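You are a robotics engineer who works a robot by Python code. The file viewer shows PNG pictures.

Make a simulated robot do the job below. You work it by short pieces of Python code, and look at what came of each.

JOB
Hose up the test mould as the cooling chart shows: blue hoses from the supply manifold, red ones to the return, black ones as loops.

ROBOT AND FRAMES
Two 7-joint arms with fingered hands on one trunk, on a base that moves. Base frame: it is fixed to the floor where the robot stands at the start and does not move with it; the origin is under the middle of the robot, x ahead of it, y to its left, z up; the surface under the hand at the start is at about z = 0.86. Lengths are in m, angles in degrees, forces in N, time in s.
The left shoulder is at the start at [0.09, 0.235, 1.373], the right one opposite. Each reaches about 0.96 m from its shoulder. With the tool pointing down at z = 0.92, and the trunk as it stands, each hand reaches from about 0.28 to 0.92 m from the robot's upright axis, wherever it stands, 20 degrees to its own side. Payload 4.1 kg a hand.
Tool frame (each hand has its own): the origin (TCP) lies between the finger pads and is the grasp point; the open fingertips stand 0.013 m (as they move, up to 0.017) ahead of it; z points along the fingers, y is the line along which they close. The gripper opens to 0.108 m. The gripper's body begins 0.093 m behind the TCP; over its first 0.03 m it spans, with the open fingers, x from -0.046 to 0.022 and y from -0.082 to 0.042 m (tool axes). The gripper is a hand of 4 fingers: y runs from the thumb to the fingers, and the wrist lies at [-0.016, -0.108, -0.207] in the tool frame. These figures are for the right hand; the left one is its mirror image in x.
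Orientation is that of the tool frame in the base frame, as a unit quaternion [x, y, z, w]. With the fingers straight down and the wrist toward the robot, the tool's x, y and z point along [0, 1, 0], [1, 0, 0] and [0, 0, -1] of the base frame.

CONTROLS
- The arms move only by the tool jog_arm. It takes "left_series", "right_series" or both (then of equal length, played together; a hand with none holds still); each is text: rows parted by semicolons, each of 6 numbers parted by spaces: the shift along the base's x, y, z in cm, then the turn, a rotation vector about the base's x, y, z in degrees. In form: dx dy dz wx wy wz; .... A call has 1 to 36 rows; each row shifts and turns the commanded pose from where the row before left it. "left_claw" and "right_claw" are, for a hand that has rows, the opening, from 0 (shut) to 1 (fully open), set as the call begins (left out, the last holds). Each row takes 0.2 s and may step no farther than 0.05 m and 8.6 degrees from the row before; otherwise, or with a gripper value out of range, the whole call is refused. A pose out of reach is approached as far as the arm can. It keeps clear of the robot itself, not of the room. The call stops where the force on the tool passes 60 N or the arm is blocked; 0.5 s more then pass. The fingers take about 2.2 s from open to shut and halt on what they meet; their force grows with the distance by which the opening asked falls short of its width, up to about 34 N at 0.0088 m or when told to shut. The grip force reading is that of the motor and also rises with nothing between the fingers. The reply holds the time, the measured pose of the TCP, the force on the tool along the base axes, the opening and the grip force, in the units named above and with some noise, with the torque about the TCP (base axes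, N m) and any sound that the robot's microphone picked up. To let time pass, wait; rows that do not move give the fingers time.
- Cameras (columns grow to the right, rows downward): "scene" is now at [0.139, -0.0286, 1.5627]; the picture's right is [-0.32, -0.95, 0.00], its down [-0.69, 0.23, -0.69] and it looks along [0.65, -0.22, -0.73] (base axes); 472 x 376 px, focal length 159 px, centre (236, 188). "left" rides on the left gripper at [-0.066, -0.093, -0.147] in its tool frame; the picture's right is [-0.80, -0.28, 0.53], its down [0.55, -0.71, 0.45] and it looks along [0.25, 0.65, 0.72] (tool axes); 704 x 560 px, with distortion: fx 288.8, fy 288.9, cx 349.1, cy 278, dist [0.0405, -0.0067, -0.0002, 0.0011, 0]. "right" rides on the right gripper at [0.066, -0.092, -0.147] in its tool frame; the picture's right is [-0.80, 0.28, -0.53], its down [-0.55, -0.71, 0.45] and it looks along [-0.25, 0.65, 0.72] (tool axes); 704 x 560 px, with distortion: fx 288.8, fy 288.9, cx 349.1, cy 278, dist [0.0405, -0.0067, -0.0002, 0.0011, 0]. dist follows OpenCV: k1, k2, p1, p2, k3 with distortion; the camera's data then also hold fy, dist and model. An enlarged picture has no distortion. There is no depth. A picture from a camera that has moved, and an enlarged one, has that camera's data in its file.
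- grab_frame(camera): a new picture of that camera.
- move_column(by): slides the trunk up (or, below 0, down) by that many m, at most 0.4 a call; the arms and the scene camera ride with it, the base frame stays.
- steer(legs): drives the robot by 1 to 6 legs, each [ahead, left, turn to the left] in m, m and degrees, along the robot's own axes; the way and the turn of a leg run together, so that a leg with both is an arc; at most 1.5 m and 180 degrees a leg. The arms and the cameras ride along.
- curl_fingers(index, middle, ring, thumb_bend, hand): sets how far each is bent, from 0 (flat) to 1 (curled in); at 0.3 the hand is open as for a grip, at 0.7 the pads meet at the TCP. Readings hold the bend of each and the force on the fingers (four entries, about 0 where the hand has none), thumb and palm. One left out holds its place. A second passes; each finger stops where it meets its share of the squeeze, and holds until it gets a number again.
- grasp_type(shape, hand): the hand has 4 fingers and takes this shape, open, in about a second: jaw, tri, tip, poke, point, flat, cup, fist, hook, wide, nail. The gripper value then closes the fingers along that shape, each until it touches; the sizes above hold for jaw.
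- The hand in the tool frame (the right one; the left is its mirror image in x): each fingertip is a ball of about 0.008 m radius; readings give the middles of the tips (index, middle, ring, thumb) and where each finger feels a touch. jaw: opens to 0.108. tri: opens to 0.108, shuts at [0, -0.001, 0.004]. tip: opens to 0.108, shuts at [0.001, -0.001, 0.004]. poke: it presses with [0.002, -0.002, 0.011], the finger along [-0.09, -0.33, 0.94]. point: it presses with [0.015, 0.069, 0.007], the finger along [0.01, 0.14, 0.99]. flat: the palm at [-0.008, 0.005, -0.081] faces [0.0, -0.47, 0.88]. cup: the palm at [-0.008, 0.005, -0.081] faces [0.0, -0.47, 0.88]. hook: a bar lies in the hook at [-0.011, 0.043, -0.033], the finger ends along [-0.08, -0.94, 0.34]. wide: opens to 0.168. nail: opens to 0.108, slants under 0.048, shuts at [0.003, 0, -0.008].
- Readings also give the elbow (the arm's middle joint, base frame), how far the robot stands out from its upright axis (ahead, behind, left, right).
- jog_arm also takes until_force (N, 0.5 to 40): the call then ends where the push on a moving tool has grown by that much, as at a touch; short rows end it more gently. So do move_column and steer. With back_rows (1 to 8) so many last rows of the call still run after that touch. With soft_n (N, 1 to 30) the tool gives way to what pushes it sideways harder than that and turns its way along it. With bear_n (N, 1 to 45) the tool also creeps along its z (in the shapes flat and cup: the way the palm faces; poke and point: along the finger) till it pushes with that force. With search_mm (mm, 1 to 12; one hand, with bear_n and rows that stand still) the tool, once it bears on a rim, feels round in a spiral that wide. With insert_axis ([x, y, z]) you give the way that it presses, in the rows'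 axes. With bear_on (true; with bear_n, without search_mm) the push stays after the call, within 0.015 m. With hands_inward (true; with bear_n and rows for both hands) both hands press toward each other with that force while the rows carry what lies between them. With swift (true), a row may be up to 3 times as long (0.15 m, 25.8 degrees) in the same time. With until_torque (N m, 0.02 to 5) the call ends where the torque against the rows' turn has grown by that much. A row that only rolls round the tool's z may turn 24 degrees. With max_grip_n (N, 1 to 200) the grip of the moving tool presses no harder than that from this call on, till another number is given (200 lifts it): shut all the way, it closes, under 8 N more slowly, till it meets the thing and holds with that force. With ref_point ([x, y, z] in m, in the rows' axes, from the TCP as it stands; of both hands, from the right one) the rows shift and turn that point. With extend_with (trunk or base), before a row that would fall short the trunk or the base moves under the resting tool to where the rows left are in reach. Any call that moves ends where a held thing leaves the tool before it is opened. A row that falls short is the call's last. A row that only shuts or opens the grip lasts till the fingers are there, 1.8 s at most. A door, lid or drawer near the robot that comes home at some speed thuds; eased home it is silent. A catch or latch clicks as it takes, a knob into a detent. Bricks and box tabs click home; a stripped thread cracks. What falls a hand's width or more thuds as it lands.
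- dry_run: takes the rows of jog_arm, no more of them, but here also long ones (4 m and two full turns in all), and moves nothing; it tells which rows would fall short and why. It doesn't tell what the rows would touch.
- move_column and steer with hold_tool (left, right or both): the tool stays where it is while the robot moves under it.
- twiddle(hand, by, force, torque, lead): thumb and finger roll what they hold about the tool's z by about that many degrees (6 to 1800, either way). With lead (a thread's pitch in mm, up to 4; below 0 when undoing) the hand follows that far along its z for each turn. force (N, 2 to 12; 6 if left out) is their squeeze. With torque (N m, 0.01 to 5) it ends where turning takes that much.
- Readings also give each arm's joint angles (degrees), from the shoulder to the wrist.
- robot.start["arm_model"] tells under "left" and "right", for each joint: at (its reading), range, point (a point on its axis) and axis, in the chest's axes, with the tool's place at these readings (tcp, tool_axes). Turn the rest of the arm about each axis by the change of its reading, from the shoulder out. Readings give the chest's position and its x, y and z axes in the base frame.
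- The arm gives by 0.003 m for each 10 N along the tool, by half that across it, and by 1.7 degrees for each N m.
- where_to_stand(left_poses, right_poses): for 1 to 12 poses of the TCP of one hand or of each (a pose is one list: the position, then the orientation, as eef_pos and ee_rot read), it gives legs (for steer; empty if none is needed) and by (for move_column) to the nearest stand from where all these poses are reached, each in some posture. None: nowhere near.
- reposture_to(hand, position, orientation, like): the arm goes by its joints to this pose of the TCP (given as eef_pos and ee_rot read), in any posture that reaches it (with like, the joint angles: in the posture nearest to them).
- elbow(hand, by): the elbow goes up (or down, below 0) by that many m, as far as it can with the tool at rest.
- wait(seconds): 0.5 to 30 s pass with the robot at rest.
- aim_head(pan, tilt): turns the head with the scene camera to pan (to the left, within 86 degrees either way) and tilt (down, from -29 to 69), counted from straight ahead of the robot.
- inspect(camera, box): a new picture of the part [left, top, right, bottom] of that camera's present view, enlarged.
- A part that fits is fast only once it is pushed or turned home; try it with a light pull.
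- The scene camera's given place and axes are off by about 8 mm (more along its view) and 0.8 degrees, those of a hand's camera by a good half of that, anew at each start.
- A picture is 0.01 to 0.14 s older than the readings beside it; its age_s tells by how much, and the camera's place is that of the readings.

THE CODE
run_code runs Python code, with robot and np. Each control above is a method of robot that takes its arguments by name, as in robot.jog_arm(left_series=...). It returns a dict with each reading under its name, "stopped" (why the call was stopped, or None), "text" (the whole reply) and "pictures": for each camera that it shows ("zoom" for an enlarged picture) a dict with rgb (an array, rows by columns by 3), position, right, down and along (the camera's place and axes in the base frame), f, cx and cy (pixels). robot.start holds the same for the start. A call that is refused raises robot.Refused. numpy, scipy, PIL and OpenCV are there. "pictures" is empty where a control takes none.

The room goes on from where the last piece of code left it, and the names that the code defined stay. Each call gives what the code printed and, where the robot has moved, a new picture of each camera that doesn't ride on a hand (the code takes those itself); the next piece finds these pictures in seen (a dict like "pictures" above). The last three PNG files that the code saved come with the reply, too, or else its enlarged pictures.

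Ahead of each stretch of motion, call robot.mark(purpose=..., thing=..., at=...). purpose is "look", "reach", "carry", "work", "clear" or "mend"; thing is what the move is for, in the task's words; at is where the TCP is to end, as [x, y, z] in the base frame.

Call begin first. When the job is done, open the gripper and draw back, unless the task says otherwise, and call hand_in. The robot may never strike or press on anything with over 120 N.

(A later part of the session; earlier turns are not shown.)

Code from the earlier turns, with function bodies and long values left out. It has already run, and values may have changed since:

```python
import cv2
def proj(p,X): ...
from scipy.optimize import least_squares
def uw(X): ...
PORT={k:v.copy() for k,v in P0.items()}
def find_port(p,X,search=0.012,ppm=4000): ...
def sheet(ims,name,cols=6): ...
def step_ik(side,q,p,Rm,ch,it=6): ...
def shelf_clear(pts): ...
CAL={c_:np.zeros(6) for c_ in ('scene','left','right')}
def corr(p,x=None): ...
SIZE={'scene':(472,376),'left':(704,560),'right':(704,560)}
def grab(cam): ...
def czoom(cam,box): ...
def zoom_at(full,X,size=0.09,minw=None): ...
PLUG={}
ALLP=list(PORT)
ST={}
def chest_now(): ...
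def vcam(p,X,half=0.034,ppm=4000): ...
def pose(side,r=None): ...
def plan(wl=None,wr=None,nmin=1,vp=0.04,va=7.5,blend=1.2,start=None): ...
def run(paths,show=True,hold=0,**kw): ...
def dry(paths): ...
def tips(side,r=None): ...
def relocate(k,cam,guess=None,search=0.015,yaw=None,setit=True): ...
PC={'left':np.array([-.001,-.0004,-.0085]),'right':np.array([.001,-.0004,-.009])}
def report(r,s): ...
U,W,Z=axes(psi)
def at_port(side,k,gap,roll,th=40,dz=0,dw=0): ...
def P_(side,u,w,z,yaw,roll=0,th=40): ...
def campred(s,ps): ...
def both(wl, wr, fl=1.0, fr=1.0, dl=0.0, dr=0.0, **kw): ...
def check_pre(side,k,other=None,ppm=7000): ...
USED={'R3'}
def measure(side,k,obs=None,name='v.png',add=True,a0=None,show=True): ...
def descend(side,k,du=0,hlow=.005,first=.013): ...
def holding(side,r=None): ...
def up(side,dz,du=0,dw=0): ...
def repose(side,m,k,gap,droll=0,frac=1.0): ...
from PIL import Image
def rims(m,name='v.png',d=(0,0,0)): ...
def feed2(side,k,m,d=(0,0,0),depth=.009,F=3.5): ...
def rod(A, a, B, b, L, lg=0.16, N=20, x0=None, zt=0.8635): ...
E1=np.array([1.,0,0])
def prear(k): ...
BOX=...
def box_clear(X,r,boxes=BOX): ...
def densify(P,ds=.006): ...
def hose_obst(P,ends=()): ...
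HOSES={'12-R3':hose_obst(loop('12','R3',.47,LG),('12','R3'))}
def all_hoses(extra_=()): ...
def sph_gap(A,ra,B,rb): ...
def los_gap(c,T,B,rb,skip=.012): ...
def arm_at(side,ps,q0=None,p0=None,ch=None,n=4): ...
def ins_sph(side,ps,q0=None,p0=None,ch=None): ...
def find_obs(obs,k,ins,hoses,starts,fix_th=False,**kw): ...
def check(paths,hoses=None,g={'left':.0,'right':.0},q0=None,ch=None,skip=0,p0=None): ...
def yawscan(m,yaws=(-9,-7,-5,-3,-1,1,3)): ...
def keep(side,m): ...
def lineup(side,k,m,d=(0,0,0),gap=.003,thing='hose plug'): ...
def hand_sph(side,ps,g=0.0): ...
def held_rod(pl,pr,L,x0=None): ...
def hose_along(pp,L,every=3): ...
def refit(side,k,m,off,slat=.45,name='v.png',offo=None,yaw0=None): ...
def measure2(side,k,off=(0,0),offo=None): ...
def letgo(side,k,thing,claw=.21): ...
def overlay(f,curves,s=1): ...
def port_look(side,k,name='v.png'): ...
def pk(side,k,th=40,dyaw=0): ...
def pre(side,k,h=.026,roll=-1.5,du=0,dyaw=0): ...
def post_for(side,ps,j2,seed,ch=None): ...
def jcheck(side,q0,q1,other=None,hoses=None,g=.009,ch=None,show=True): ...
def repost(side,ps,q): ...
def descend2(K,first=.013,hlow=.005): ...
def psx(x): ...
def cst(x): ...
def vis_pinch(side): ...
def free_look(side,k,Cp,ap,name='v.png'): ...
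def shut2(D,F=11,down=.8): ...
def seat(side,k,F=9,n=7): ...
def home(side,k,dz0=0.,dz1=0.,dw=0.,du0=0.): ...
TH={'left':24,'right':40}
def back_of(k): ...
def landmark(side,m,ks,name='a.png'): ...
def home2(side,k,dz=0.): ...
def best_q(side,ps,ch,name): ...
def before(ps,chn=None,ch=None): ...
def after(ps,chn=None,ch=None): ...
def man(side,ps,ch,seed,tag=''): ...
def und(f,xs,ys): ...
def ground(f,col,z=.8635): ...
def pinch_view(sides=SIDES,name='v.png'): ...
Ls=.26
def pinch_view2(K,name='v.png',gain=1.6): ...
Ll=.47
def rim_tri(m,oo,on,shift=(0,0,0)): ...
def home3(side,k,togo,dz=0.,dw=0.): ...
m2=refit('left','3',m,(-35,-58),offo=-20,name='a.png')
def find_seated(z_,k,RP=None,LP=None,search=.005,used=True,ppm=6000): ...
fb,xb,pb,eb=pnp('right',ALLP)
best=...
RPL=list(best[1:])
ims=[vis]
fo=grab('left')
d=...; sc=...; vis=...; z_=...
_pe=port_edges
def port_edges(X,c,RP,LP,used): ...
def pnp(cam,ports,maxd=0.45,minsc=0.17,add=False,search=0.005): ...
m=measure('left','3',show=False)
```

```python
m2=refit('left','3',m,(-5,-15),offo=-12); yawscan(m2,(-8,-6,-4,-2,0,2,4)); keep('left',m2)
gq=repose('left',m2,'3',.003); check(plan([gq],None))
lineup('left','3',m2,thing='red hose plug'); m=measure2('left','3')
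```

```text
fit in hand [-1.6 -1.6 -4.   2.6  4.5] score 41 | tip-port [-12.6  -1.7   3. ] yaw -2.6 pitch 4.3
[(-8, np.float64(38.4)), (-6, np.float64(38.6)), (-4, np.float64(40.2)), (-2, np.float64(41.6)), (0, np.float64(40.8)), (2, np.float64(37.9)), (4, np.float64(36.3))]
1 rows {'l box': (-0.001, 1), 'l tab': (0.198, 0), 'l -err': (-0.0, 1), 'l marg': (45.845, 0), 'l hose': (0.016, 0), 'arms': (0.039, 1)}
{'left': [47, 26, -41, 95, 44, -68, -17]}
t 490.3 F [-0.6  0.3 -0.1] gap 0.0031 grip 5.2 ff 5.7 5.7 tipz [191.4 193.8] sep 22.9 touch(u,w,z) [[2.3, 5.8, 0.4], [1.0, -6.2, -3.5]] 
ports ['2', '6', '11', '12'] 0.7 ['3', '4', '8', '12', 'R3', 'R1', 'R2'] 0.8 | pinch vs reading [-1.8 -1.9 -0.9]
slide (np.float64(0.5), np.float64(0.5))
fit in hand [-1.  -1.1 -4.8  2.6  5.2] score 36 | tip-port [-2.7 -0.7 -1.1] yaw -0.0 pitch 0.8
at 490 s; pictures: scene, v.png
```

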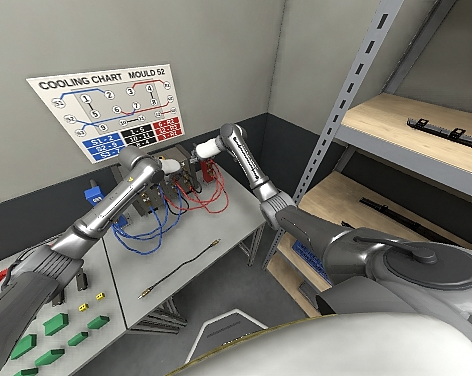

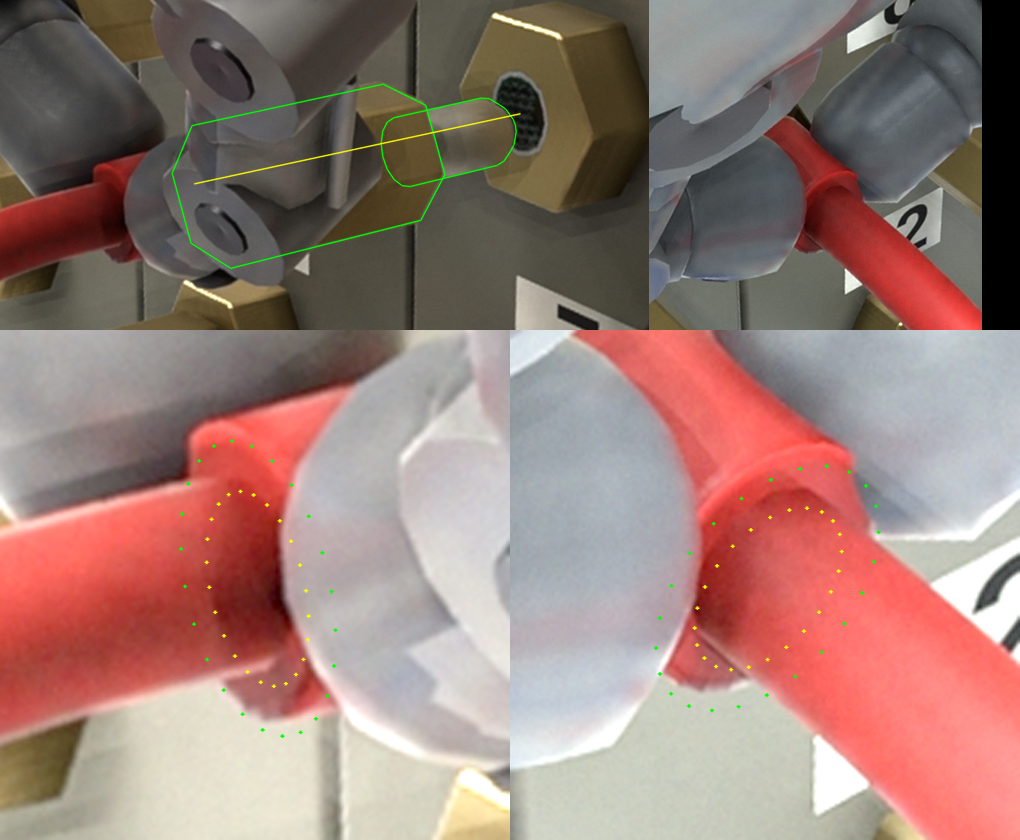

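```python
r,dep=feed2('left','3',m)
if dep>.004: seat('left','3')
port_look('left','3')
```

```text
t 492.4 F [-2.2  0.4  0. ] gap 0.002 grip 8.0 ff 7.4 8.4 tipz [193.1 194.9] sep 21.8 touch(u,w,z) [[0.9, 4.6, -0.4], [3.4, -6.4, -3.0]] stopped in row 7 (left hand): the force on the tool changed by as much as was asked; the commanded pose now lies on the row's line, as far along as the tool got
depth mm 5.6 []
t 494.5 F [-3.1  0.5 -0.2] gap 0.002 grip 10.8 ff 10.6 11.3 tipz [193.8 195. ] sep 20.5 touch(u,w,z) [[3.6, 4.5, -2.6], [5.2, -5.7, -4.3]] stopped in row 7 (left hand): the force on the tool changed by as much as was asked; the commanded pose now lies on the row's line, as far along as the tool got
[] pinch-port [-36.    0.3   5.7]
at 495 s; pictures: scene, v.png
```

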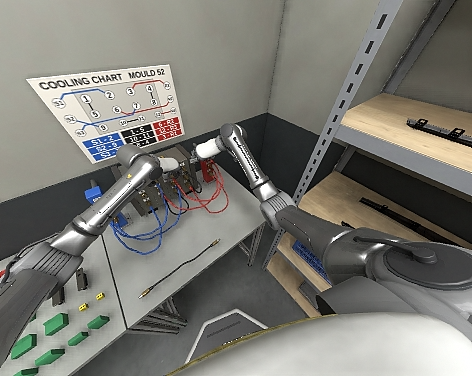

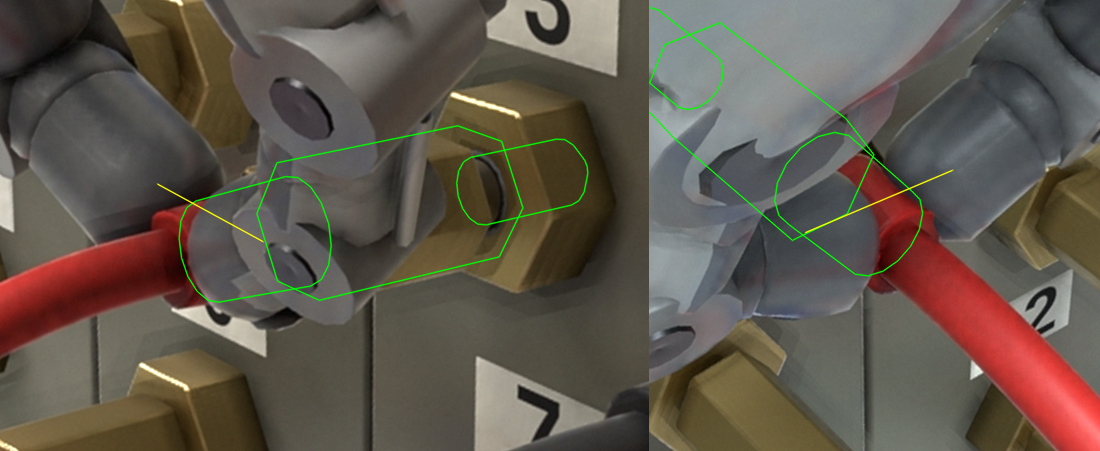

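```python
robot.mark(purpose='work',thing='red hose plug home in port 3',at=[float(x) for x in pose('left')[0]+U*.005])
ok=home2('left','3',dz=-.0003); print(ok)
```

```text
t 496.4 F [-15.9   3.2  -2.2] gap 0.0025 grip 22.4 ff 20.5 34.1 tipz [193.5 194.5] sep 20.7 touch(u,w,z) [[3.4, 4.1, -3.3], [6.0, -5.6, -4.5]] 
tot 10.0 ['heard: snap'] pinch-port [-30.8   1.5   5.4]
t 498.1 F [ 6.6 -1.  -1.1] gap 0.0003 grip 21.6 ff 21.2 19.5 tipz [192.6 193.8] sep 19.4 touch(u,w,z) [[4.8, 4.6, -2.6], [4.8, -4.9, -4.0]] 
[] moved back 0.8 pinch-port [-31.6   1.8   4.6]
True
at 498 s; pictures: scene, v.png
```

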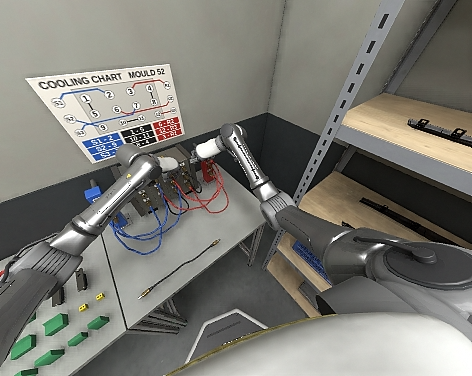

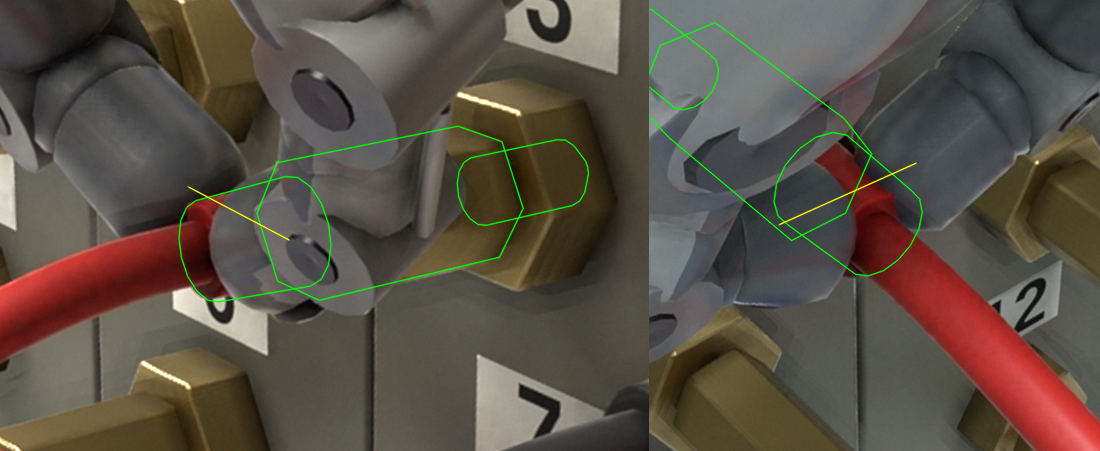

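```python
letgo('left','3','red hose',claw=.18)
fl=grab('left'); fr=grab('right'); zs=czoom('scene',[140,160,250,248])
P31=rod(prear('3'),E1,prear('R1'),E1,Ll,.12); print(np.round(P31[::2],3)); HOSES['3-R1']=hose_obst(P31,('3','R1'))
o=np.zeros((560,1408+472,3),np.uint8); o[:,:704]=overlay(fl,[P31]); o[:,704:1408]=overlay(fr,[P31]); o[:376,1408:]=overlay(zs,[P31]); Image.fromarray(o).save('v.png')
for k in ('H8L','H8R'): relocate(k,'scene')
for roll in (-10,-5,0,5):
  for th in (20,24):
    X,r_=hand_sph('left',at_port('left','5',-.014,roll,th=th,dz=.004),.008); print(roll,th,'hose %.3f box %.3f'%(sph_gap(X,r_,*all_hoses()),box_clear(X[:19],r_[:19],BOX[:3])),end=' | ')
  print()
```

```text
t 499.1 F [ 0.6 -0.6  0. ] gap 0.0218 grip 0.0 ff 0.0 0.1 tipz [194.7 196.2] sep 37.4 touch(u,w,z) [None, None] 
[[ 0.875 -0.085  1.05 ]
 [ 0.83  -0.087  1.038]
 [ 0.791 -0.095  1.012]
 [ 0.76  -0.114  0.983]
 [ 0.738 -0.148  0.959]
 [ 0.73  -0.193  0.95 ]
 [ 0.738 -0.238  0.959]
 [ 0.76  -0.271  0.983]
 [ 0.791 -0.29   1.013]
 [ 0.83  -0.298  1.038]
 [ 0.875 -0.3    1.05 ]]
H8L scene [0.5808 0.2041 0.8674] 94.61346866031695 0.993
H8R scene [ 0.5795 -0.1006  0.8674] -89.73709150326252 0.984
-10 20 hose 0.019 box 0.008 | -10 24 hose 0.018 box 0.011 | 
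-5 20 hose 0.015 box 0.008 | -5 24 hose 0.015 box 0.011 | 
0 20 hose 0.012 box 0.008 | 0 24 hose 0.012 box 0.011 | 
5 20 hose 0.009 box 0.008 | 5 24 hose 0.009 box 0.011 |
at 499 s; pictures: scene, v.png
```

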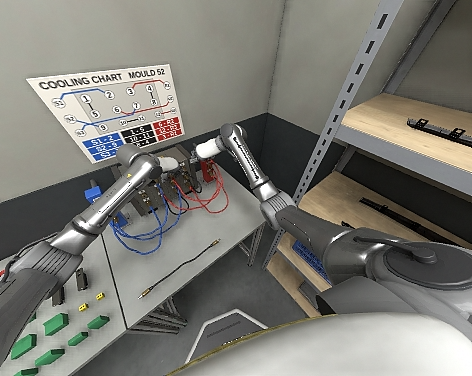

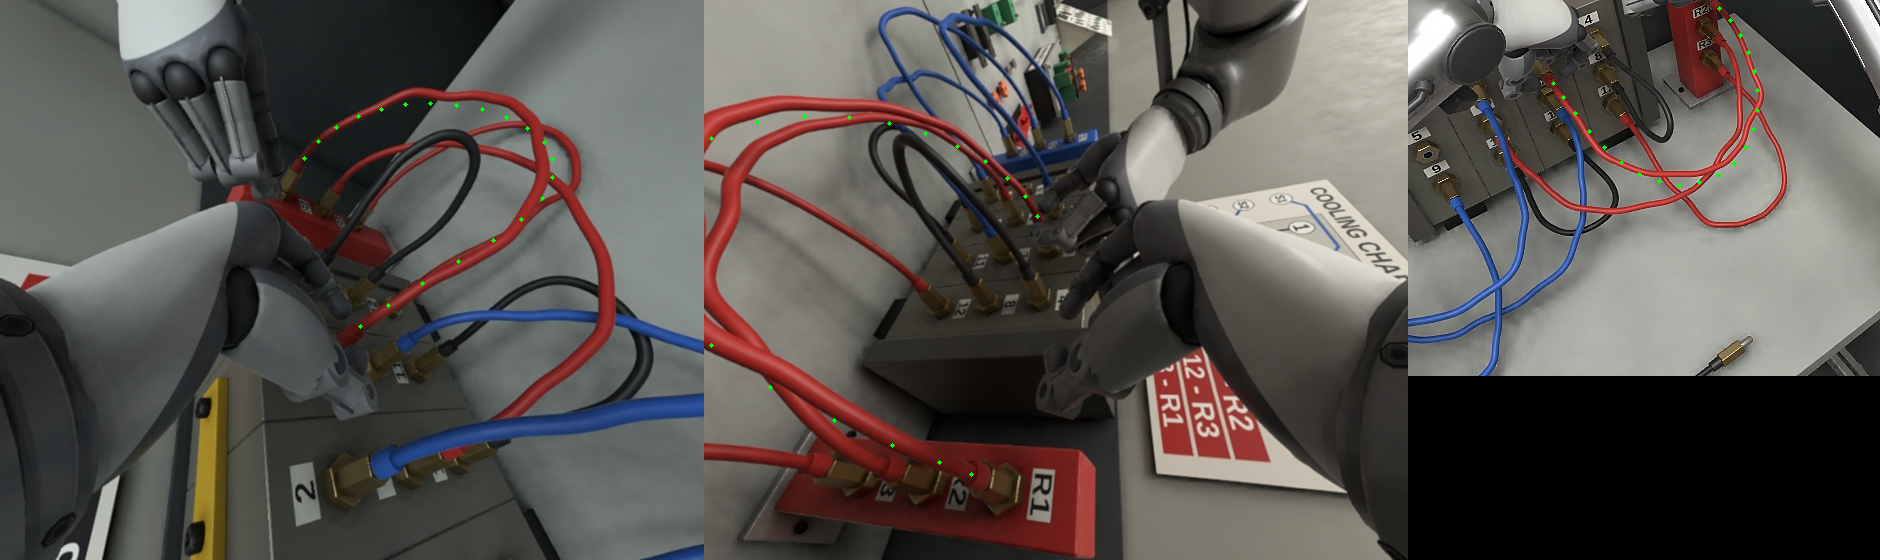

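```python
TH['left']=24; TH['right']=25; PLUG['H8L'][1]=92.5
Rw=P_('right',.625,-.135,.96,-72,0,22)
wl=[up('left',.04,du=-.008),P_('left',.73,.06,1.10,30,-3,28),P_('left',.60,.175,.96,70,-1.5,24),pre('left','H8L',h=.022)]
wr=[up('right',.015,du=-.04),P_('right',.69,-.18,1.07,-40,0,28),Rw]
pp=both(wl,wr,vp=.035,va=7); Q=check(pp,g={'left':.008,'right':.008},skip=3)
Lw=P_('left',.622,.166,.90,42,0,24)
p1={'left':pre('left','H8L',h=.009),'right':Rw}
pp3=both([P_('left',.586,.181,.882,84,-1,24),Lw],[pre('right','H8R',h=.022)],start=p1,vp=.02,va=6,dr=.4,fr=.6); Q3=check(pp3,g={'left':.0,'right':.009},q0=Q); dry(pp)
```

```text
19 rows {'l box': (0.002, 0), 'l tab': (0.027, 19), 'l -err': (-0.0, 19), 'l marg': (6.145, 11), 'r box': (0.032, 0), 'r tab': (0.103, 19), 'r -err': (-0.0, 19), 'r marg': (14.947, 19), 'shelf': (0.074, 2), 'arms': (0.028, 1), 'l hose': (0.038, 3), 'r hose': (0.035, 7)}
{'left': [-4, 20, -53, 119, -36, -108, 58], 'right': [2, -8, -30, 117, -17, -82, -21]}
11 rows {'l box': (0.085, 7), 'l tab': (0.014, 0), 'l -err': (-0.0, 11), 'l marg': (8.347, 0), 'l hose': (0.053, 7), 'r box': (0.232, 0), 'r tab': (0.026, 11), 'r -err': (-0.0, 11), 'r marg': (8.797, 11), 'r hose': (0.052, 3), 'shelf': (0.232, 0), 'arms': (0.072, 11)}
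{'left': [3, 44, -60, 130, -18, -76, 37], 'right': [-13, -14, -38, 104, -46, -66, 3]}
['every row is in reach']
at 499 s; pictures: scene
```

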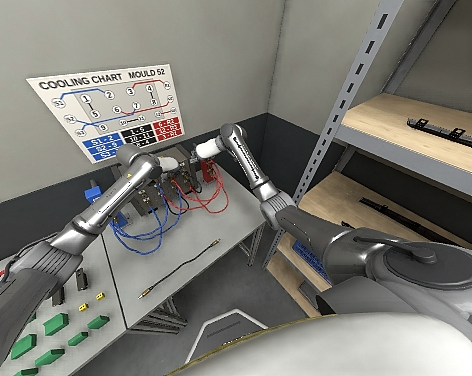

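```python
Rp=pre('right','H8R',h=.05); man('right',pk('right','H8R',25),chest_now(),[5,10,-55,105,-25,-90,30],'H8R')
qP=post_for('right',Rp,8,[5,10,-55,105,-25,-90,30]); oth=ins_sph('left',Lw,Q3['left'],Lw)
J=jcheck('right',np.array(ST['right_joint angles']),qP,other=oth)
for Rb in (P_('right',.80,-.20,1.13,-15,-5,34),P_('right',.74,-.19,1.12,-25,0,30),P_('right',.68,-.18,1.07,-35,0,28)):
    p_=plan(None,[up('right',.015,du=-.04),Rb],vp=.035,va=7); Q_=check(p_,g={'left':.008,'right':.008},skip=2); jcheck('right',Q_['right'],qP,other=oth)
```

```text
H8R
     [  84   12 -138  116   23  -85  128] [ 0.53 -0.23  1.3 ] marg 9 shelf 0.129
     [  75   18 -129  115   18  -90  116] [ 0.51 -0.28  1.26] marg 18 shelf 0.076
     [  65   22 -120  114   12  -94  104] [ 0.47 -0.31  1.21] marg 21 shelf 0.041
     [  55   25 -110  113    5  -96   92] [ 0.42 -0.33  1.16] marg 19 shelf 0.024
     [  45   26 -100  112   -2  -97   80] [ 0.38 -0.33  1.11] marg 18 shelf 0.023
     [ 35  24 -90 110 -10 -96  69] [ 0.33 -0.32  1.07] marg 19 shelf 0.036
     [ 25  21 -80 109 -17 -94  57] [ 0.28 -0.29  1.03] marg 21 shelf 0.063
     [ 16  17 -70 107 -24 -90  46] [ 0.24 -0.25  1.01] marg 25 shelf 0.103
     [  8  11 -61 105 -31 -85  34] [ 0.2  -0.2   0.99] marg 30 shelf 0.155
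     [  0   3 -52 104 -37 -78  24] [ 0.17 -0.14  0.98] marg 26 shelf 0.216
     [ -8  -6 -44 103 -43 -71  13] [ 0.15 -0.07  0.98] marg 17 shelf 0.233
q [ 46  12  -4  80  63 -80 -90] -> [  7   8 -58 111 -31 -89  28] box 0.018 hose -0.014 other 0.070 shelf 0.077 [12  9 16  0]
   pinch path [[0.866, -0.223, 1.099], [0.832, -0.224, 1.032], [0.794, -0.222, 0.981], [0.756, -0.215, 0.944], [0.719, -0.2, 0.918], [0.683, -0.178, 0.902], [0.648, -0.15, 0.895], [0.614, -0.116, 0.898], [0.579, -0.08, 0.91]]
6 rows {'r box': (0.032, 0), 'r tab': (0.235, 0), 'r -err': (-0.0, 6), 'r marg': (26.799, 6), 'shelf': (0.074, 2), 'arms': (0.03, 0), 'r hose': (0.053, 2)}
{'right': [40, 11, -8, 103, 50, -88, -65]}
q [ 40  11  -8 103  50 -88 -65] -> [  7   8 -58 111 -31 -89  28] box 0.039 hose -0.009 other 0.070 shelf 0.088 [15  8 16  0]
   pinch path [[0.8, -0.2, 1.13], [0.778, -0.199, 1.075], [0.752, -0.195, 1.029], [0.725, -0.187, 0.991], [0.696, -0.174, 0.961], [0.667, -0.157, 0.937], [0.638, -0.135, 0.921], [0.609, -0.109, 0.912], [0.579, -0.08, 0.91]]
7 rows {'r box': (0.032, 0), 'r tab': (0.235, 0), 'r -err': (-0.0, 7), 'r marg': (19.211, 7), 'shelf': (0.074, 2), 'arms': (0.03, 0), 'r hose': (0.052, 3)}
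{'right': [34, 10, -13, 115, 38, -96, -51]}
q [ 34  10 -13 115  38 -96 -51] -> [  7   8 -58 111 -31 -89  28] box 0.040 hose 0.018 other 0.070 shelf 0.101 [16  9 16  0]
   pinch path [[0.74, -0.19, 1.12], [0.725, -0.187, 1.077], [0.708, -0.181, 1.039], [0.689, -0.172, 1.005], [0.668, -0.16, 0.977], [0.647, -0.145, 0.953], [0.625, -0.127, 0.933], [0.602, -0.105, 0.919], [0.579, -0.08, 0.91]]
9 rows {'r box': (0.032, 0), 'r tab': (0.212, 9), 'r -err': (-0.0, 9), 'r marg': (19.196, 9), 'shelf': (0.074, 2), 'arms': (0.03, 0), 'r hose': (0.037, 5)}
{'right': [22, 6, -17, 124, 25, -96, -46]}
q [ 22   6 -17 124  25 -96 -46] -> [  7   8 -58 111 -31 -89  28] box 0.040 hose 0.044 other 0.070 shelf 0.138 [16  8 16  0]
   pinch path [[0.68, -0.18, 1.07], [0.67, -0.173, 1.041], [0.66, -0.164, 1.015], [0.648, -0.155, 0.991], [0.635, -0.144, 0.969], [0.622, -0.131, 0.951], [0.608, -0.116, 0.934], [0.594, -0.099, 0.921], [0.579, -0.08, 0.91]]
at 499 s; pictures: none, as the robot has not moved
```

```python
TH['left']=23; Rb=P_('right',.68,-.18,1.07,-35,0,28)
wl=[up('left',.04,du=-.008),P_('left',.73,.06,1.10,25,-3,26),P_('left',.605,.17,.96,66,-1.5,22),pre('left','H8L',h=.022,dyaw=-2)]
wr=[up('right',.015,du=-.04),Rb]
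pp=both(wl,wr,vp=.035,va=7); Q=check(pp,g={'left':.008,'right':.008},skip=3)
robot.mark(purpose='reach',thing='black hose (1-5), left plug',at=[float(x) for x in pre('left','H8L',h=.009)[0]])
r=run(pp,hold=1,left_claw=.18,right_claw=.18,max_grip_n=11)
ims=check_pre('left','H8L'); sheet(ims,'v.png',1)
```

```text
19 rows {'l box': (0.002, 0), 'l tab': (0.027, 19), 'l -err': (-0.0, 19), 'l marg': (5.033, 11), 'r box': (0.032, 0), 'r tab': (0.212, 19), 'r -err': (-0.0, 19), 'r marg': (18.944, 19), 'shelf': (0.074, 4), 'arms': (0.028, 1), 'l hose': (0.039, 3), 'r hose': (0.037, 10)}
{'left': [-5, 19, -51, 119, -37, -105, 56], 'right': [22, 6, -17, 124, 25, -96, -46]}
t 503.4 stopped None ["left joints allow a turn about the tool's z of: [330.0, -50.0]", "right joints allow a turn about the tool's z of: [50.0, -250.0]"]
  left uwz [0.5819 0.1876 0.8751] F [ 0.3  0.  -0.7] gap 0.0212 grip 0.0 q [  -9   15  -47  119  -42 -101   50] elb [0.294 0.394 0.986]
  right uwz [ 0.684  -0.1814  1.0623] F [ 0.2  0.8 -1.1] gap 0.0214 grip 0.0 q [ 23  12 -21 126  28 -92 -40] elb [ 0.297 -0.257  1.026]
H8L left None None 0
[-0.1527 -0.6943 22.3976]
at 503 s; pictures: scene, v.png
```

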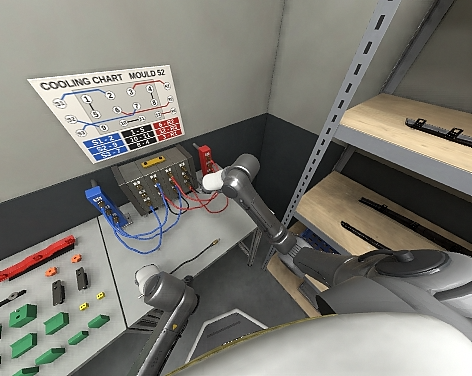

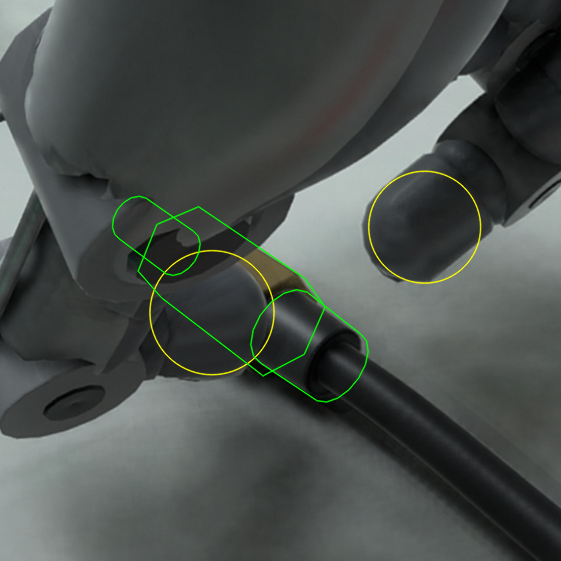

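```python
descend('left','H8L'); pinch_view2({'left':'H8L'},gain=2.0)
```

```text
t 505.0 F [ 0.8 -0.2 -0.5] gap 0.0212 grip 0.0 ff 0.0 0.0 tipz [ 9.7 10.3] sep 36.4 touch(u,w,z) [None, None] stopped in row 5 (left hand): the force on the tool changed by as much as was asked; the commanded pose now lies on the row's line, as far along as the tool got
left tips mid: ahead of model rim 5.2 left -0.7 up 9.8
at 505 s; pictures: scene, v.png
```

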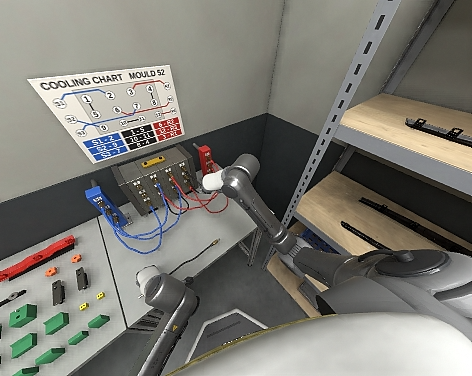

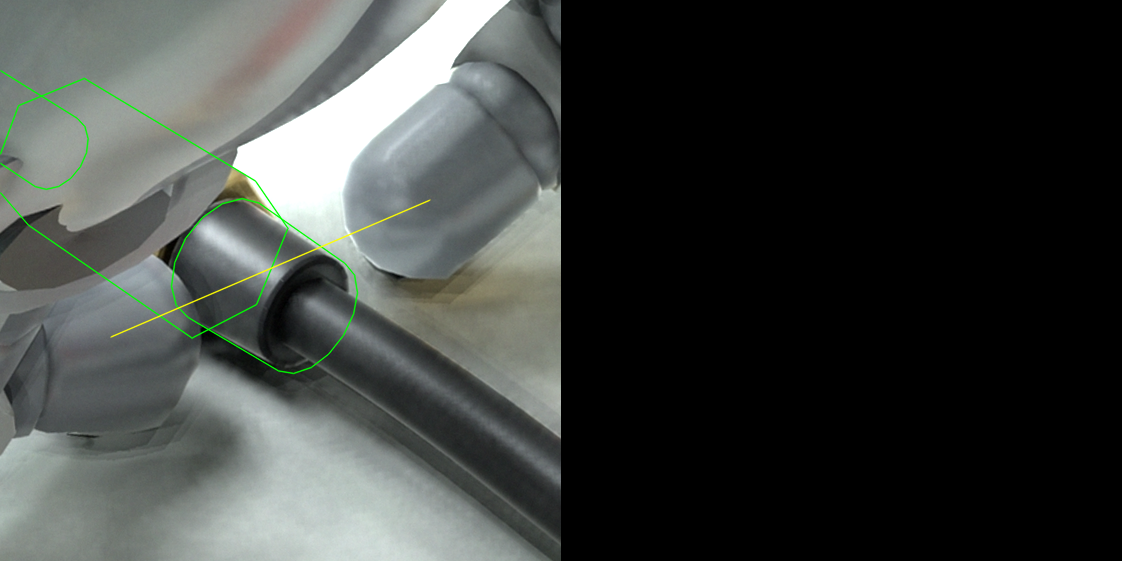

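```python
shut2({'left':('H8L',.3,-.8)},down=.7); pinch_view(['left'],'a.png')
if holding('left') and np.linalg.norm(np.subtract(*tips('left')[[0,3]]))<.0236:
    Lw=P_('left',.622,.166,.90,44,0,23)
    pp=plan([P_('left',.587,.180,.884,85,-1,23),Lw],None,vp=.02,va=6); check(pp)
    robot.mark(purpose='carry',thing='black hose (1-5), left plug lifted',at=[float(x) for x in Lw[0]])
    r=run(pp,show=False); report(r,'left'); relocate('H8R','scene'); pinch_view(['left'],'v.png')
```

```text
t 506.4 F [0.4 0.1 1.9] gap 0.0092 grip 4.9 ff 5.1 5.5 tipz [8.5 9.7] sep 21.2 touch(u,w,z) [[-4.0, 0.8, -1.5], [5.3, 2.1, -3.1]] 
holding True
10 rows {'l box': (0.095, 0), 'l tab': (0.014, 0), 'l -err': (-0.0, 10), 'l marg': (14.74, 10), 'l hose': (0.052, 7), 'arms': (0.247, 0)}
{'left': [-3, 37, -51, 129, -18, -76, 28]}
t 508.9 F [-0.4  1.1 -0.3] gap 0.005 grip 4.9 ff 4.0 3.9 tipz [36.9 39.5] sep 20.9 touch(u,w,z) [[-1.9, 3.4, -1.6], [6.4, -2.9, -3.1]] 
H8R scene [ 0.579  -0.1062  0.8674] -87.02037790656435 0.985
at 509 s; pictures: scene, a.png, v.png
```

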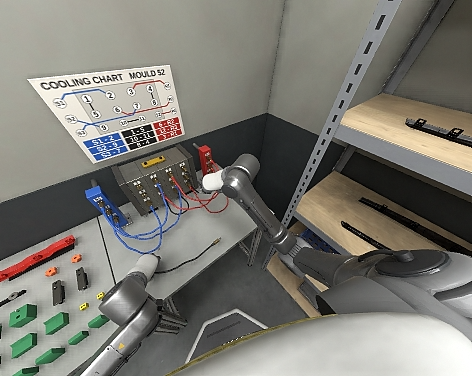

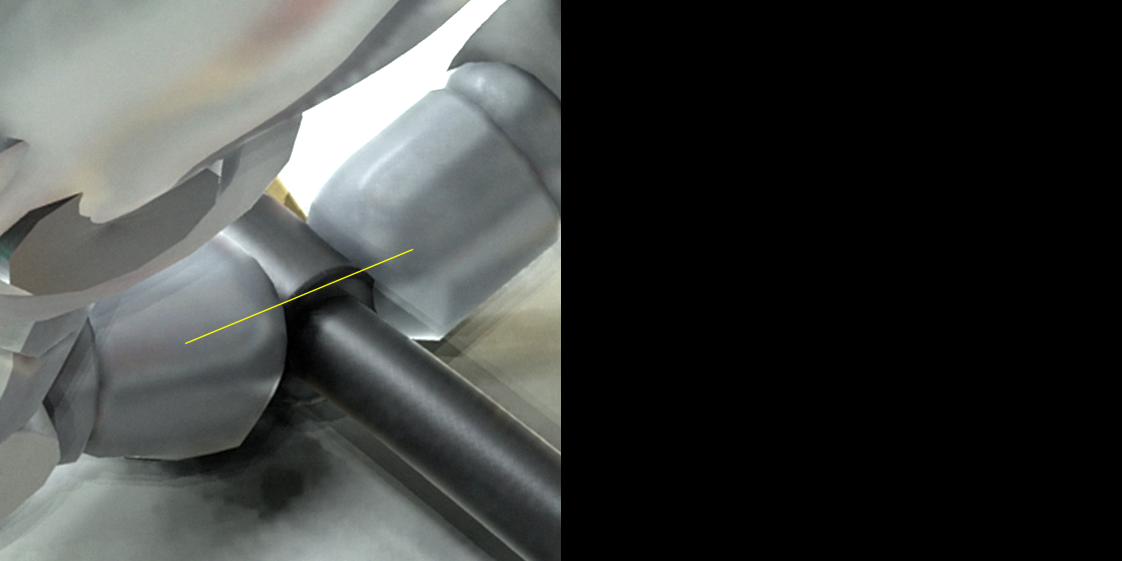

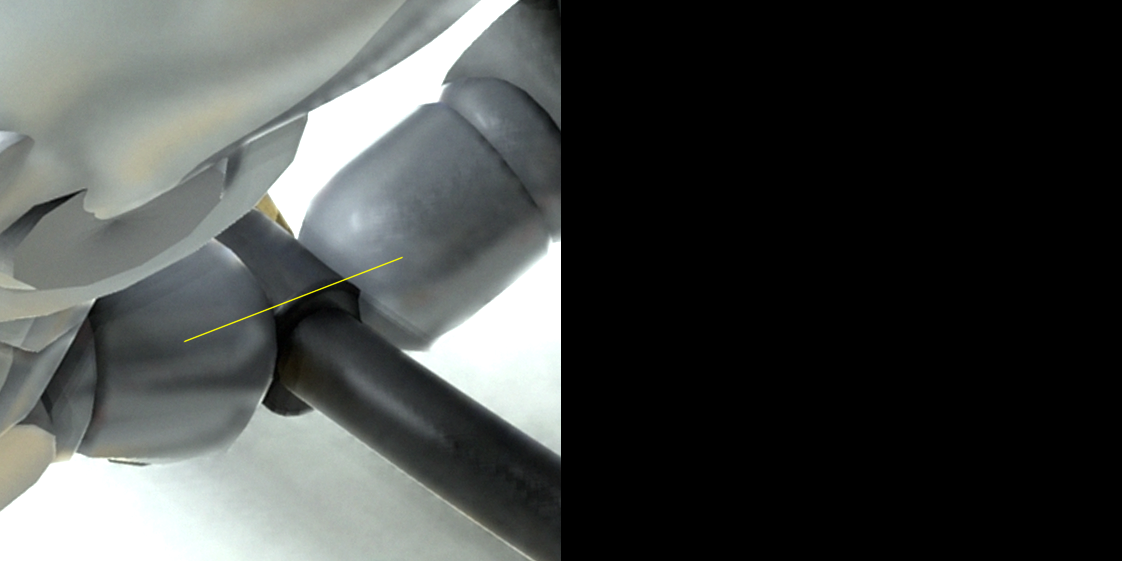

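```python
Rp=pre('right','H8R',h=.034); qP=post_for('right',Rp,10,qP); J=jcheck('right',np.array(ST['right_joint angles']),qP)
robot.mark(purpose='reach',thing='black hose (1-5), right plug',at=[float(x) for x in pre('right','H8R',h=.009)[0]])
repost('right',Rp,qP); report(ST,'left'); ims=check_pre('right','H8R'); sheet(ims,'v.png',1)
```

```text
q [ 23  12 -21 126  28 -92 -40] -> [  6  10 -58 110 -30 -85  27] box 0.024 hose 0.041 other 0.075 shelf 0.100 [16  7 16  0]
   pinch path [[0.676, -0.178, 1.073], [0.668, -0.173, 1.041], [0.657, -0.167, 1.011], [0.646, -0.158, 0.984], [0.634, -0.148, 0.96], [0.62, -0.136, 0.939], [0.607, -0.122, 0.921], [0.593, -0.105, 0.906], [0.578, -0.085, 0.894]]
t 510.7 stopped None []
  right uwz [ 0.5788 -0.0891  0.8866] F [ 0.1  0.3 -0.6] gap 0.0214 grip 0.1 q [  8  11 -60 111 -30 -87  29] elb [ 0.195 -0.21   0.985]
t 510.7 F [-0.1 -0.3 -0.3] gap 0.005 grip 4.9 ff 4.1 3.9 tipz [36.7 39.3] sep 20.9 touch(u,w,z) [[-3.2, 3.0, -1.1], [6.4, -2.8, -3.4]] 
H8R right None None 0
[ 0.3242  1.79   33.7931]
at 511 s; pictures: scene, v.png
```

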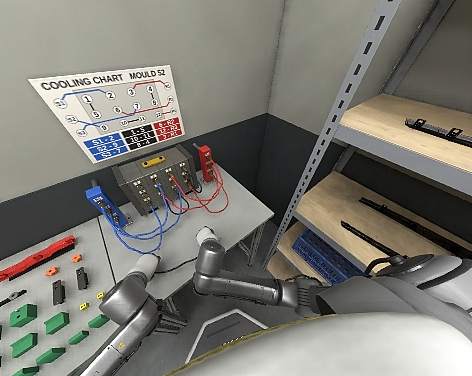

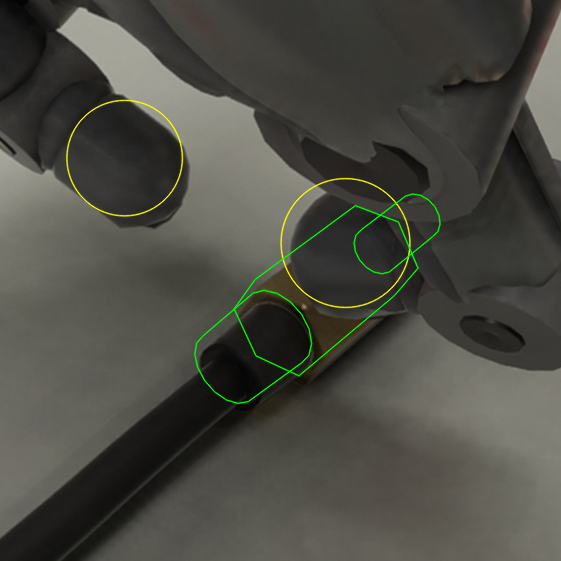

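```python
descend('right','H8R'); pinch_view2({'right':'H8R'},gain=2.4)
```

```text
t 513.0 F [ 0.1 -0.4  0.3] gap 0.0154 grip 8.1 ff 0.9 1.0 tipz [11.2 12.3] sep 24.7 touch(u,w,z) [[-7.3, -0.7, -1.9], [7.8, -2.0, -2.3]] stopped in row 9 (right hand): the force on the tool changed by as much as was asked; the commanded pose now lies on the row's line, as far along as the tool got
right tips mid: ahead of model rim 2.9 left -0.6 up 11.6
at 513 s; pictures: scene, v.png
```

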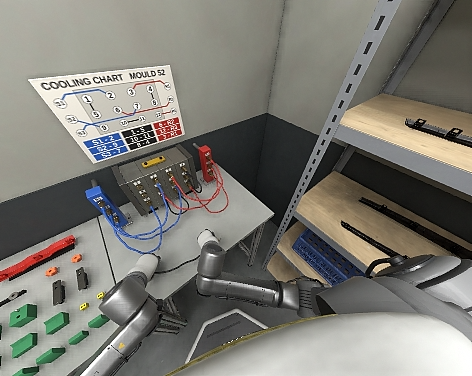

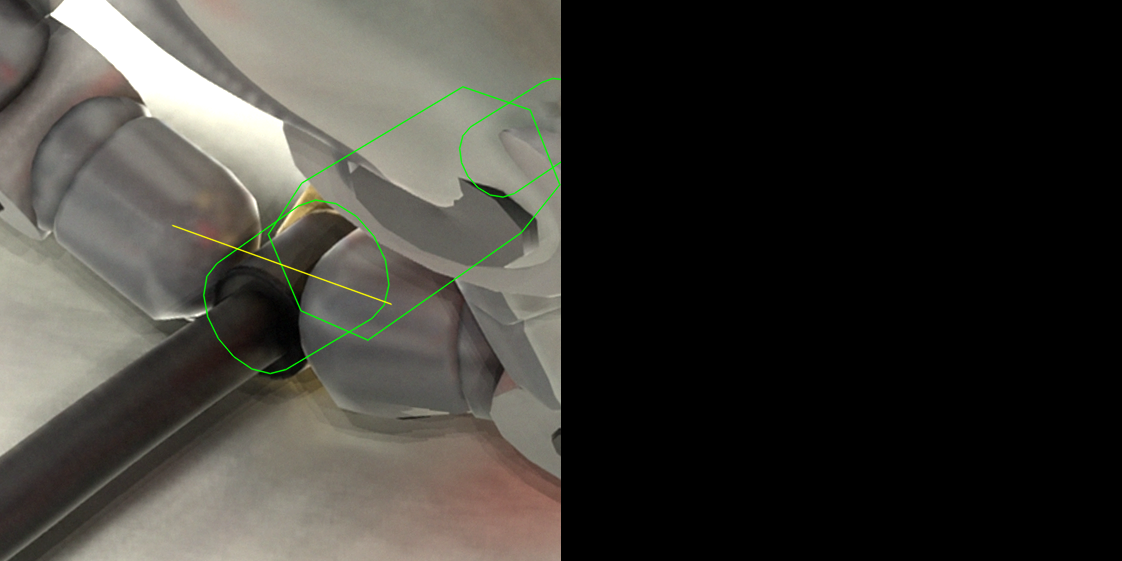

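```python
shut2({'right':('H8R',.6,0)},down=1.0); pinch_view()
```

```text
t 514.7 F [-0.2  0.9  1.7] gap 0.01 grip 4.4 ff 2.6 3.2 tipz [10.4  9.4] sep 23.5 touch(u,w,z) [[-6.6, -0.8, -2.1], [6.6, 0.9, -0.9]] 
holding True
at 515 s; pictures: scene, v.png
```

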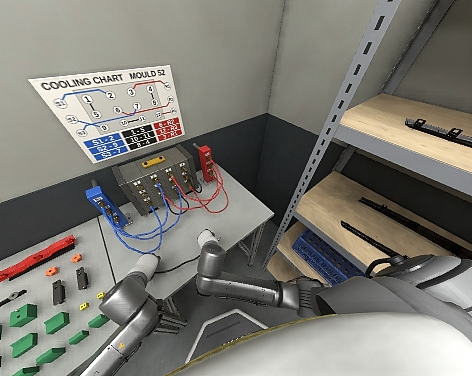

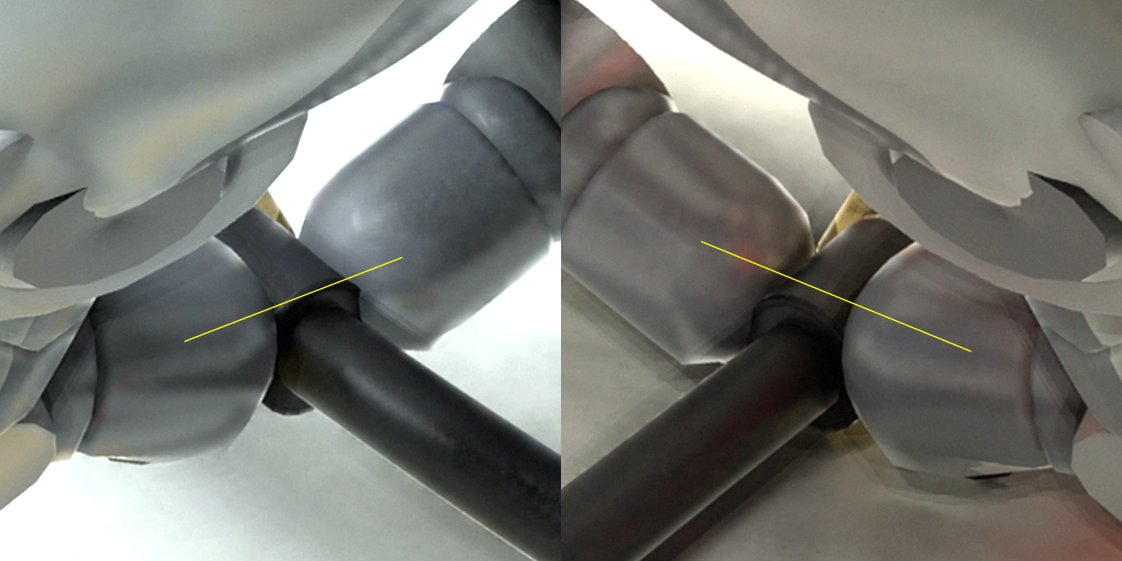

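```python
LG=.12
g=at_port('left','5',.010,-5,th=23,dz=.003); ins=ins_sph('left',g)
p0=P_('right',.85,-.07,1.09,0,-10,40); q0=arm_at('right',p0,n=14)[0]; print(np.round(q0),np.round(arm_at('left',g,n=14)[0]))
nxt=at_port('right','1',.009,-2,th=25,dz=.004); ob=p0
for it in range(2):
    P=held_rod(g,ob,Ls); hs=all_hoses([hose_obst(P[:16])])
    c=uw(ob[0]+ob[1]@PC['right'])
    ob=find_obs('right','5',ins,hs,[(c[0],c[1],c[2],0,-10,40),(.85,-.06,1.10,0,-20,45),(.85,-.08,1.11,5,-5,35)],elev=18,bear=53,q0=q0,p0=p0,nxt=nxt)
P=held_rod(g,ob,Ls); cam=uw(campred('right',ob)['position']); D=densify(P[2:])
print([round(los_gap(cam,uw(PORT['5'])-E1*d,D,np.full(len(D),.0035)),3) for d in (0,.012,.025,.04,.057)]); print(np.round(P[::2],3))
```

```text
[ 75.  38. -81.  92.  95. -18. -61.] [ 39.  52. -53. 107.  50. -42. -16.]
[  0.843  -0.043   1.082  19.084 -27.285  43.257]
cost 4.6 px 40 bear 58 elev 17 D 0.31 | box 0.022 hose 0.015 other 0.035 shelf 0.019 los 0.010 0.013 | err 0.000 marg 34 steps 7.9 q [  60   26  -50   68  130  -53 -112]
[  0.869  -0.028   1.115  12.857 -30.411  48.49 ]
cost 4.3 px 104 bear 55 elev 22 D 0.29 | box 0.022 hose 0.043 other 0.035 shelf 0.020 los 0.010 0.006 | err 0.000 marg 39 steps 8.1 q [  59   26  -48   75  125  -41 -107]
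[ 0.89  -0.034  1.122 -0.901 -1.297 42.244]
cost 7.2 px 77 bear 50 elev 37 D 0.30 | box 0.022 hose 0.054 other 0.035 shelf 0.020 los 0.007 0.011 | err 0.000 marg 54 steps 4.6 q [ 83  31 -87  87  79 -20 -45]
[  0.891  -0.022   1.124  -2.121 -10.411  38.947]
cost 7.1 px 88 bear 49 elev 37 D 0.29 | box 0.022 hose 0.056 other 0.035 shelf 0.020 los 0.007 0.005 | err 0.000 marg 53 steps 4.6 q [ 80  30 -81  84  93 -19 -54]
[  0.868  -0.028   1.114  12.81  -31.112  48.306]
cost 4.3 px 103 bear 54 elev 21 D 0.29 | box 0.022 hose 0.043 other 0.035 shelf 0.020 los 0.011 0.006 | err 0.000 marg 39 steps 8.2 q [  58   25  -47   75  125  -41 -107]
[  0.891  -0.019   1.125  -1.452 -11.561  39.048]
cost 7.1 px 91 bear 49 elev 37 D 0.29 | box 0.023 hose 0.057 other 0.034 shelf 0.020 los 0.007 0.005 | err 0.000 marg 53 steps 4.6 q [ 79  30 -80  84  96 -20 -58]
[np.float64(0.051), np.float64(0.049), np.float64(0.047), np.float64(0.038), np.float64(0.024)]
[[ 0.85   0.054  0.998]
 [ 0.824  0.052  0.998]
 [ 0.8    0.046  1.002]
 [ 0.779  0.033  1.011]
 [ 0.767  0.016  1.027]
 [ 0.767 -0.001  1.046]
 [ 0.777 -0.014  1.065]
 [ 0.795 -0.023  1.082]
 [ 0.817 -0.027  1.095]
 [ 0.841 -0.028  1.105]
 [ 0.866 -0.028  1.114]]
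at 515 s; pictures: none, as the robot has not moved
```

```python
ob=P_('right',.866,-.032,1.110,11,-28,47)
wl=[P_('left',.63,.16,.97,40,-1,23),P_('left',.70,.11,1.075,20,-3,23),P_('left',.80,.062,1.05,3,-5,23),g]
wr=[P_('right',.585,-.07,.95,-70,-1,25),P_('right',.67,-.05,1.08,-35,-10,32),P_('right',.78,-.04,1.125,0,-22,42),ob]
pp=both(wl,wr,vp=.026,va=6); Q=check(pp); hose_along(pp,Ls)
q=np.array(ST['right_joint angles'],float); ch=chest_now()
for i,ps in enumerate(pp['right']):
    q,e,pts=step_ik('right',q,*ps,ch)
    if i%3==0: print(i,np.round(q).astype(int),np.round(pts[3],2),'%.3f'%shelf_clear(pts))
man('right',ob,ch,[45,16,4,66,79,-86,-108],'ob')
```

```text
21 rows {'l box': (0.01, 21), 'l tab': (0.042, 0), 'l -err': (-0.0, 21), 'l marg': (1.319, 9), 'l hose': (0.008, 19), 'r box': (0.02, 21), 'r tab': (0.015, 0), 'r -err': (-0.0, 21), 'r marg': (15.067, 10), 'r hose': (0.038, 21), 'shelf': (-0.046, 17), 'arms': (0.026, 18)}
{'left': [33, 46, -42, 107, 50, -50, -24], 'right': [57, 25, -46, 78, 116, -41, -99]}
0 span 0.254 mid [0.579 0.045 0.88 ] minz 0.871 box 0.172 hoses 0.084 hands 0.029 0.031
3 span 0.237 mid [0.559 0.055 0.93 ] minz 0.928 box 0.177 hoses 0.096 hands 0.032 0.032
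6 span 0.209 mid [0.563 0.054 0.984] minz 0.984 box 0.205 hoses 0.089 hands 0.031 0.031
9 span 0.177 mid [0.583 0.047 1.034] minz 1.034 box 0.241 hoses 0.092 hands 0.031 0.031
12 span 0.149 mid [0.617 0.036 1.061] minz 1.059 box 0.202 hoses 0.091 hands 0.031 0.031
15 span 0.131 mid [0.667 0.02  1.062] minz 1.050 box 0.149 hoses 0.065 hands 0.031 0.032
18 span 0.132 mid [0.723 0.004 1.053] minz 1.026 box 0.101 hoses 0.034 hands 0.031 0.032
21 span 0.141 mid [ 0.765 -0.003  1.043] minz 0.999 box 0.057 hoses 0.012 hands 0.031 0.032
21 span 0.141 mid [ 0.765 -0.003  1.043] minz 0.999 box 0.057 hoses 0.012 hands 0.031 0.032
0 [  7  12 -59 107 -30 -83  31] [ 0.19 -0.21  0.99] 0.149
3 [ 11  15 -60 118 -20 -86  19] [ 0.21 -0.23  1.  ] 0.123
6 [ 19  18 -58 126  -8 -83   9] [ 0.25 -0.27  1.02] 0.087
9 [ 27  23 -55 129   7 -75   0] [ 0.3  -0.31  1.05] 0.045
12 [ 34  29 -51 125  25 -59 -12] [ 0.33 -0.35  1.09] 0.004
15 [ 44  35 -52 116  50 -38 -30] [ 0.36 -0.39  1.15] -0.033
18 [ 58  36 -58  98  99 -25 -73] [ 0.41 -0.39  1.23] -0.036
21 [ 57  25 -46  78 116 -41 -99] [ 0.44 -0.34  1.2 ] 0.019
ob
     [  72   32  -71   71  158  -32 -125] [ 0.47 -0.35  1.3 ] marg 6 shelf 0.001
     [  67   31  -63   74  143  -33 -115] [ 0.46 -0.35  1.27] marg 21 shelf 0.000
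     [  62   29  -55   76  129  -35 -106] [ 0.45 -0.35  1.23] marg 35 shelf 0.005
     [ 57  25 -46  78 115 -41 -99] [ 0.44 -0.34  1.2 ] marg 48 shelf 0.020
     [ 52  20 -35  79 103 -48 -95] [ 0.44 -0.31  1.16] marg 43 shelf 0.046
     [ 47  13 -24  79  92 -58 -93] [ 0.43 -0.27  1.13] marg 36 shelf 0.084
     [ 45   5 -13  79  82 -67 -94] [ 0.43 -0.23  1.11] marg 28 shelf 0.130
     [ 44  -4  -2  78  72 -77 -96] [ 0.44 -0.18  1.11] marg 19 shelf 0.179
     [  46  -12   10   77   62  -85 -100] [ 0.44 -0.13  1.11] marg 11 shelf 0.223
at 515 s; pictures: none, as the robot has not moved
```

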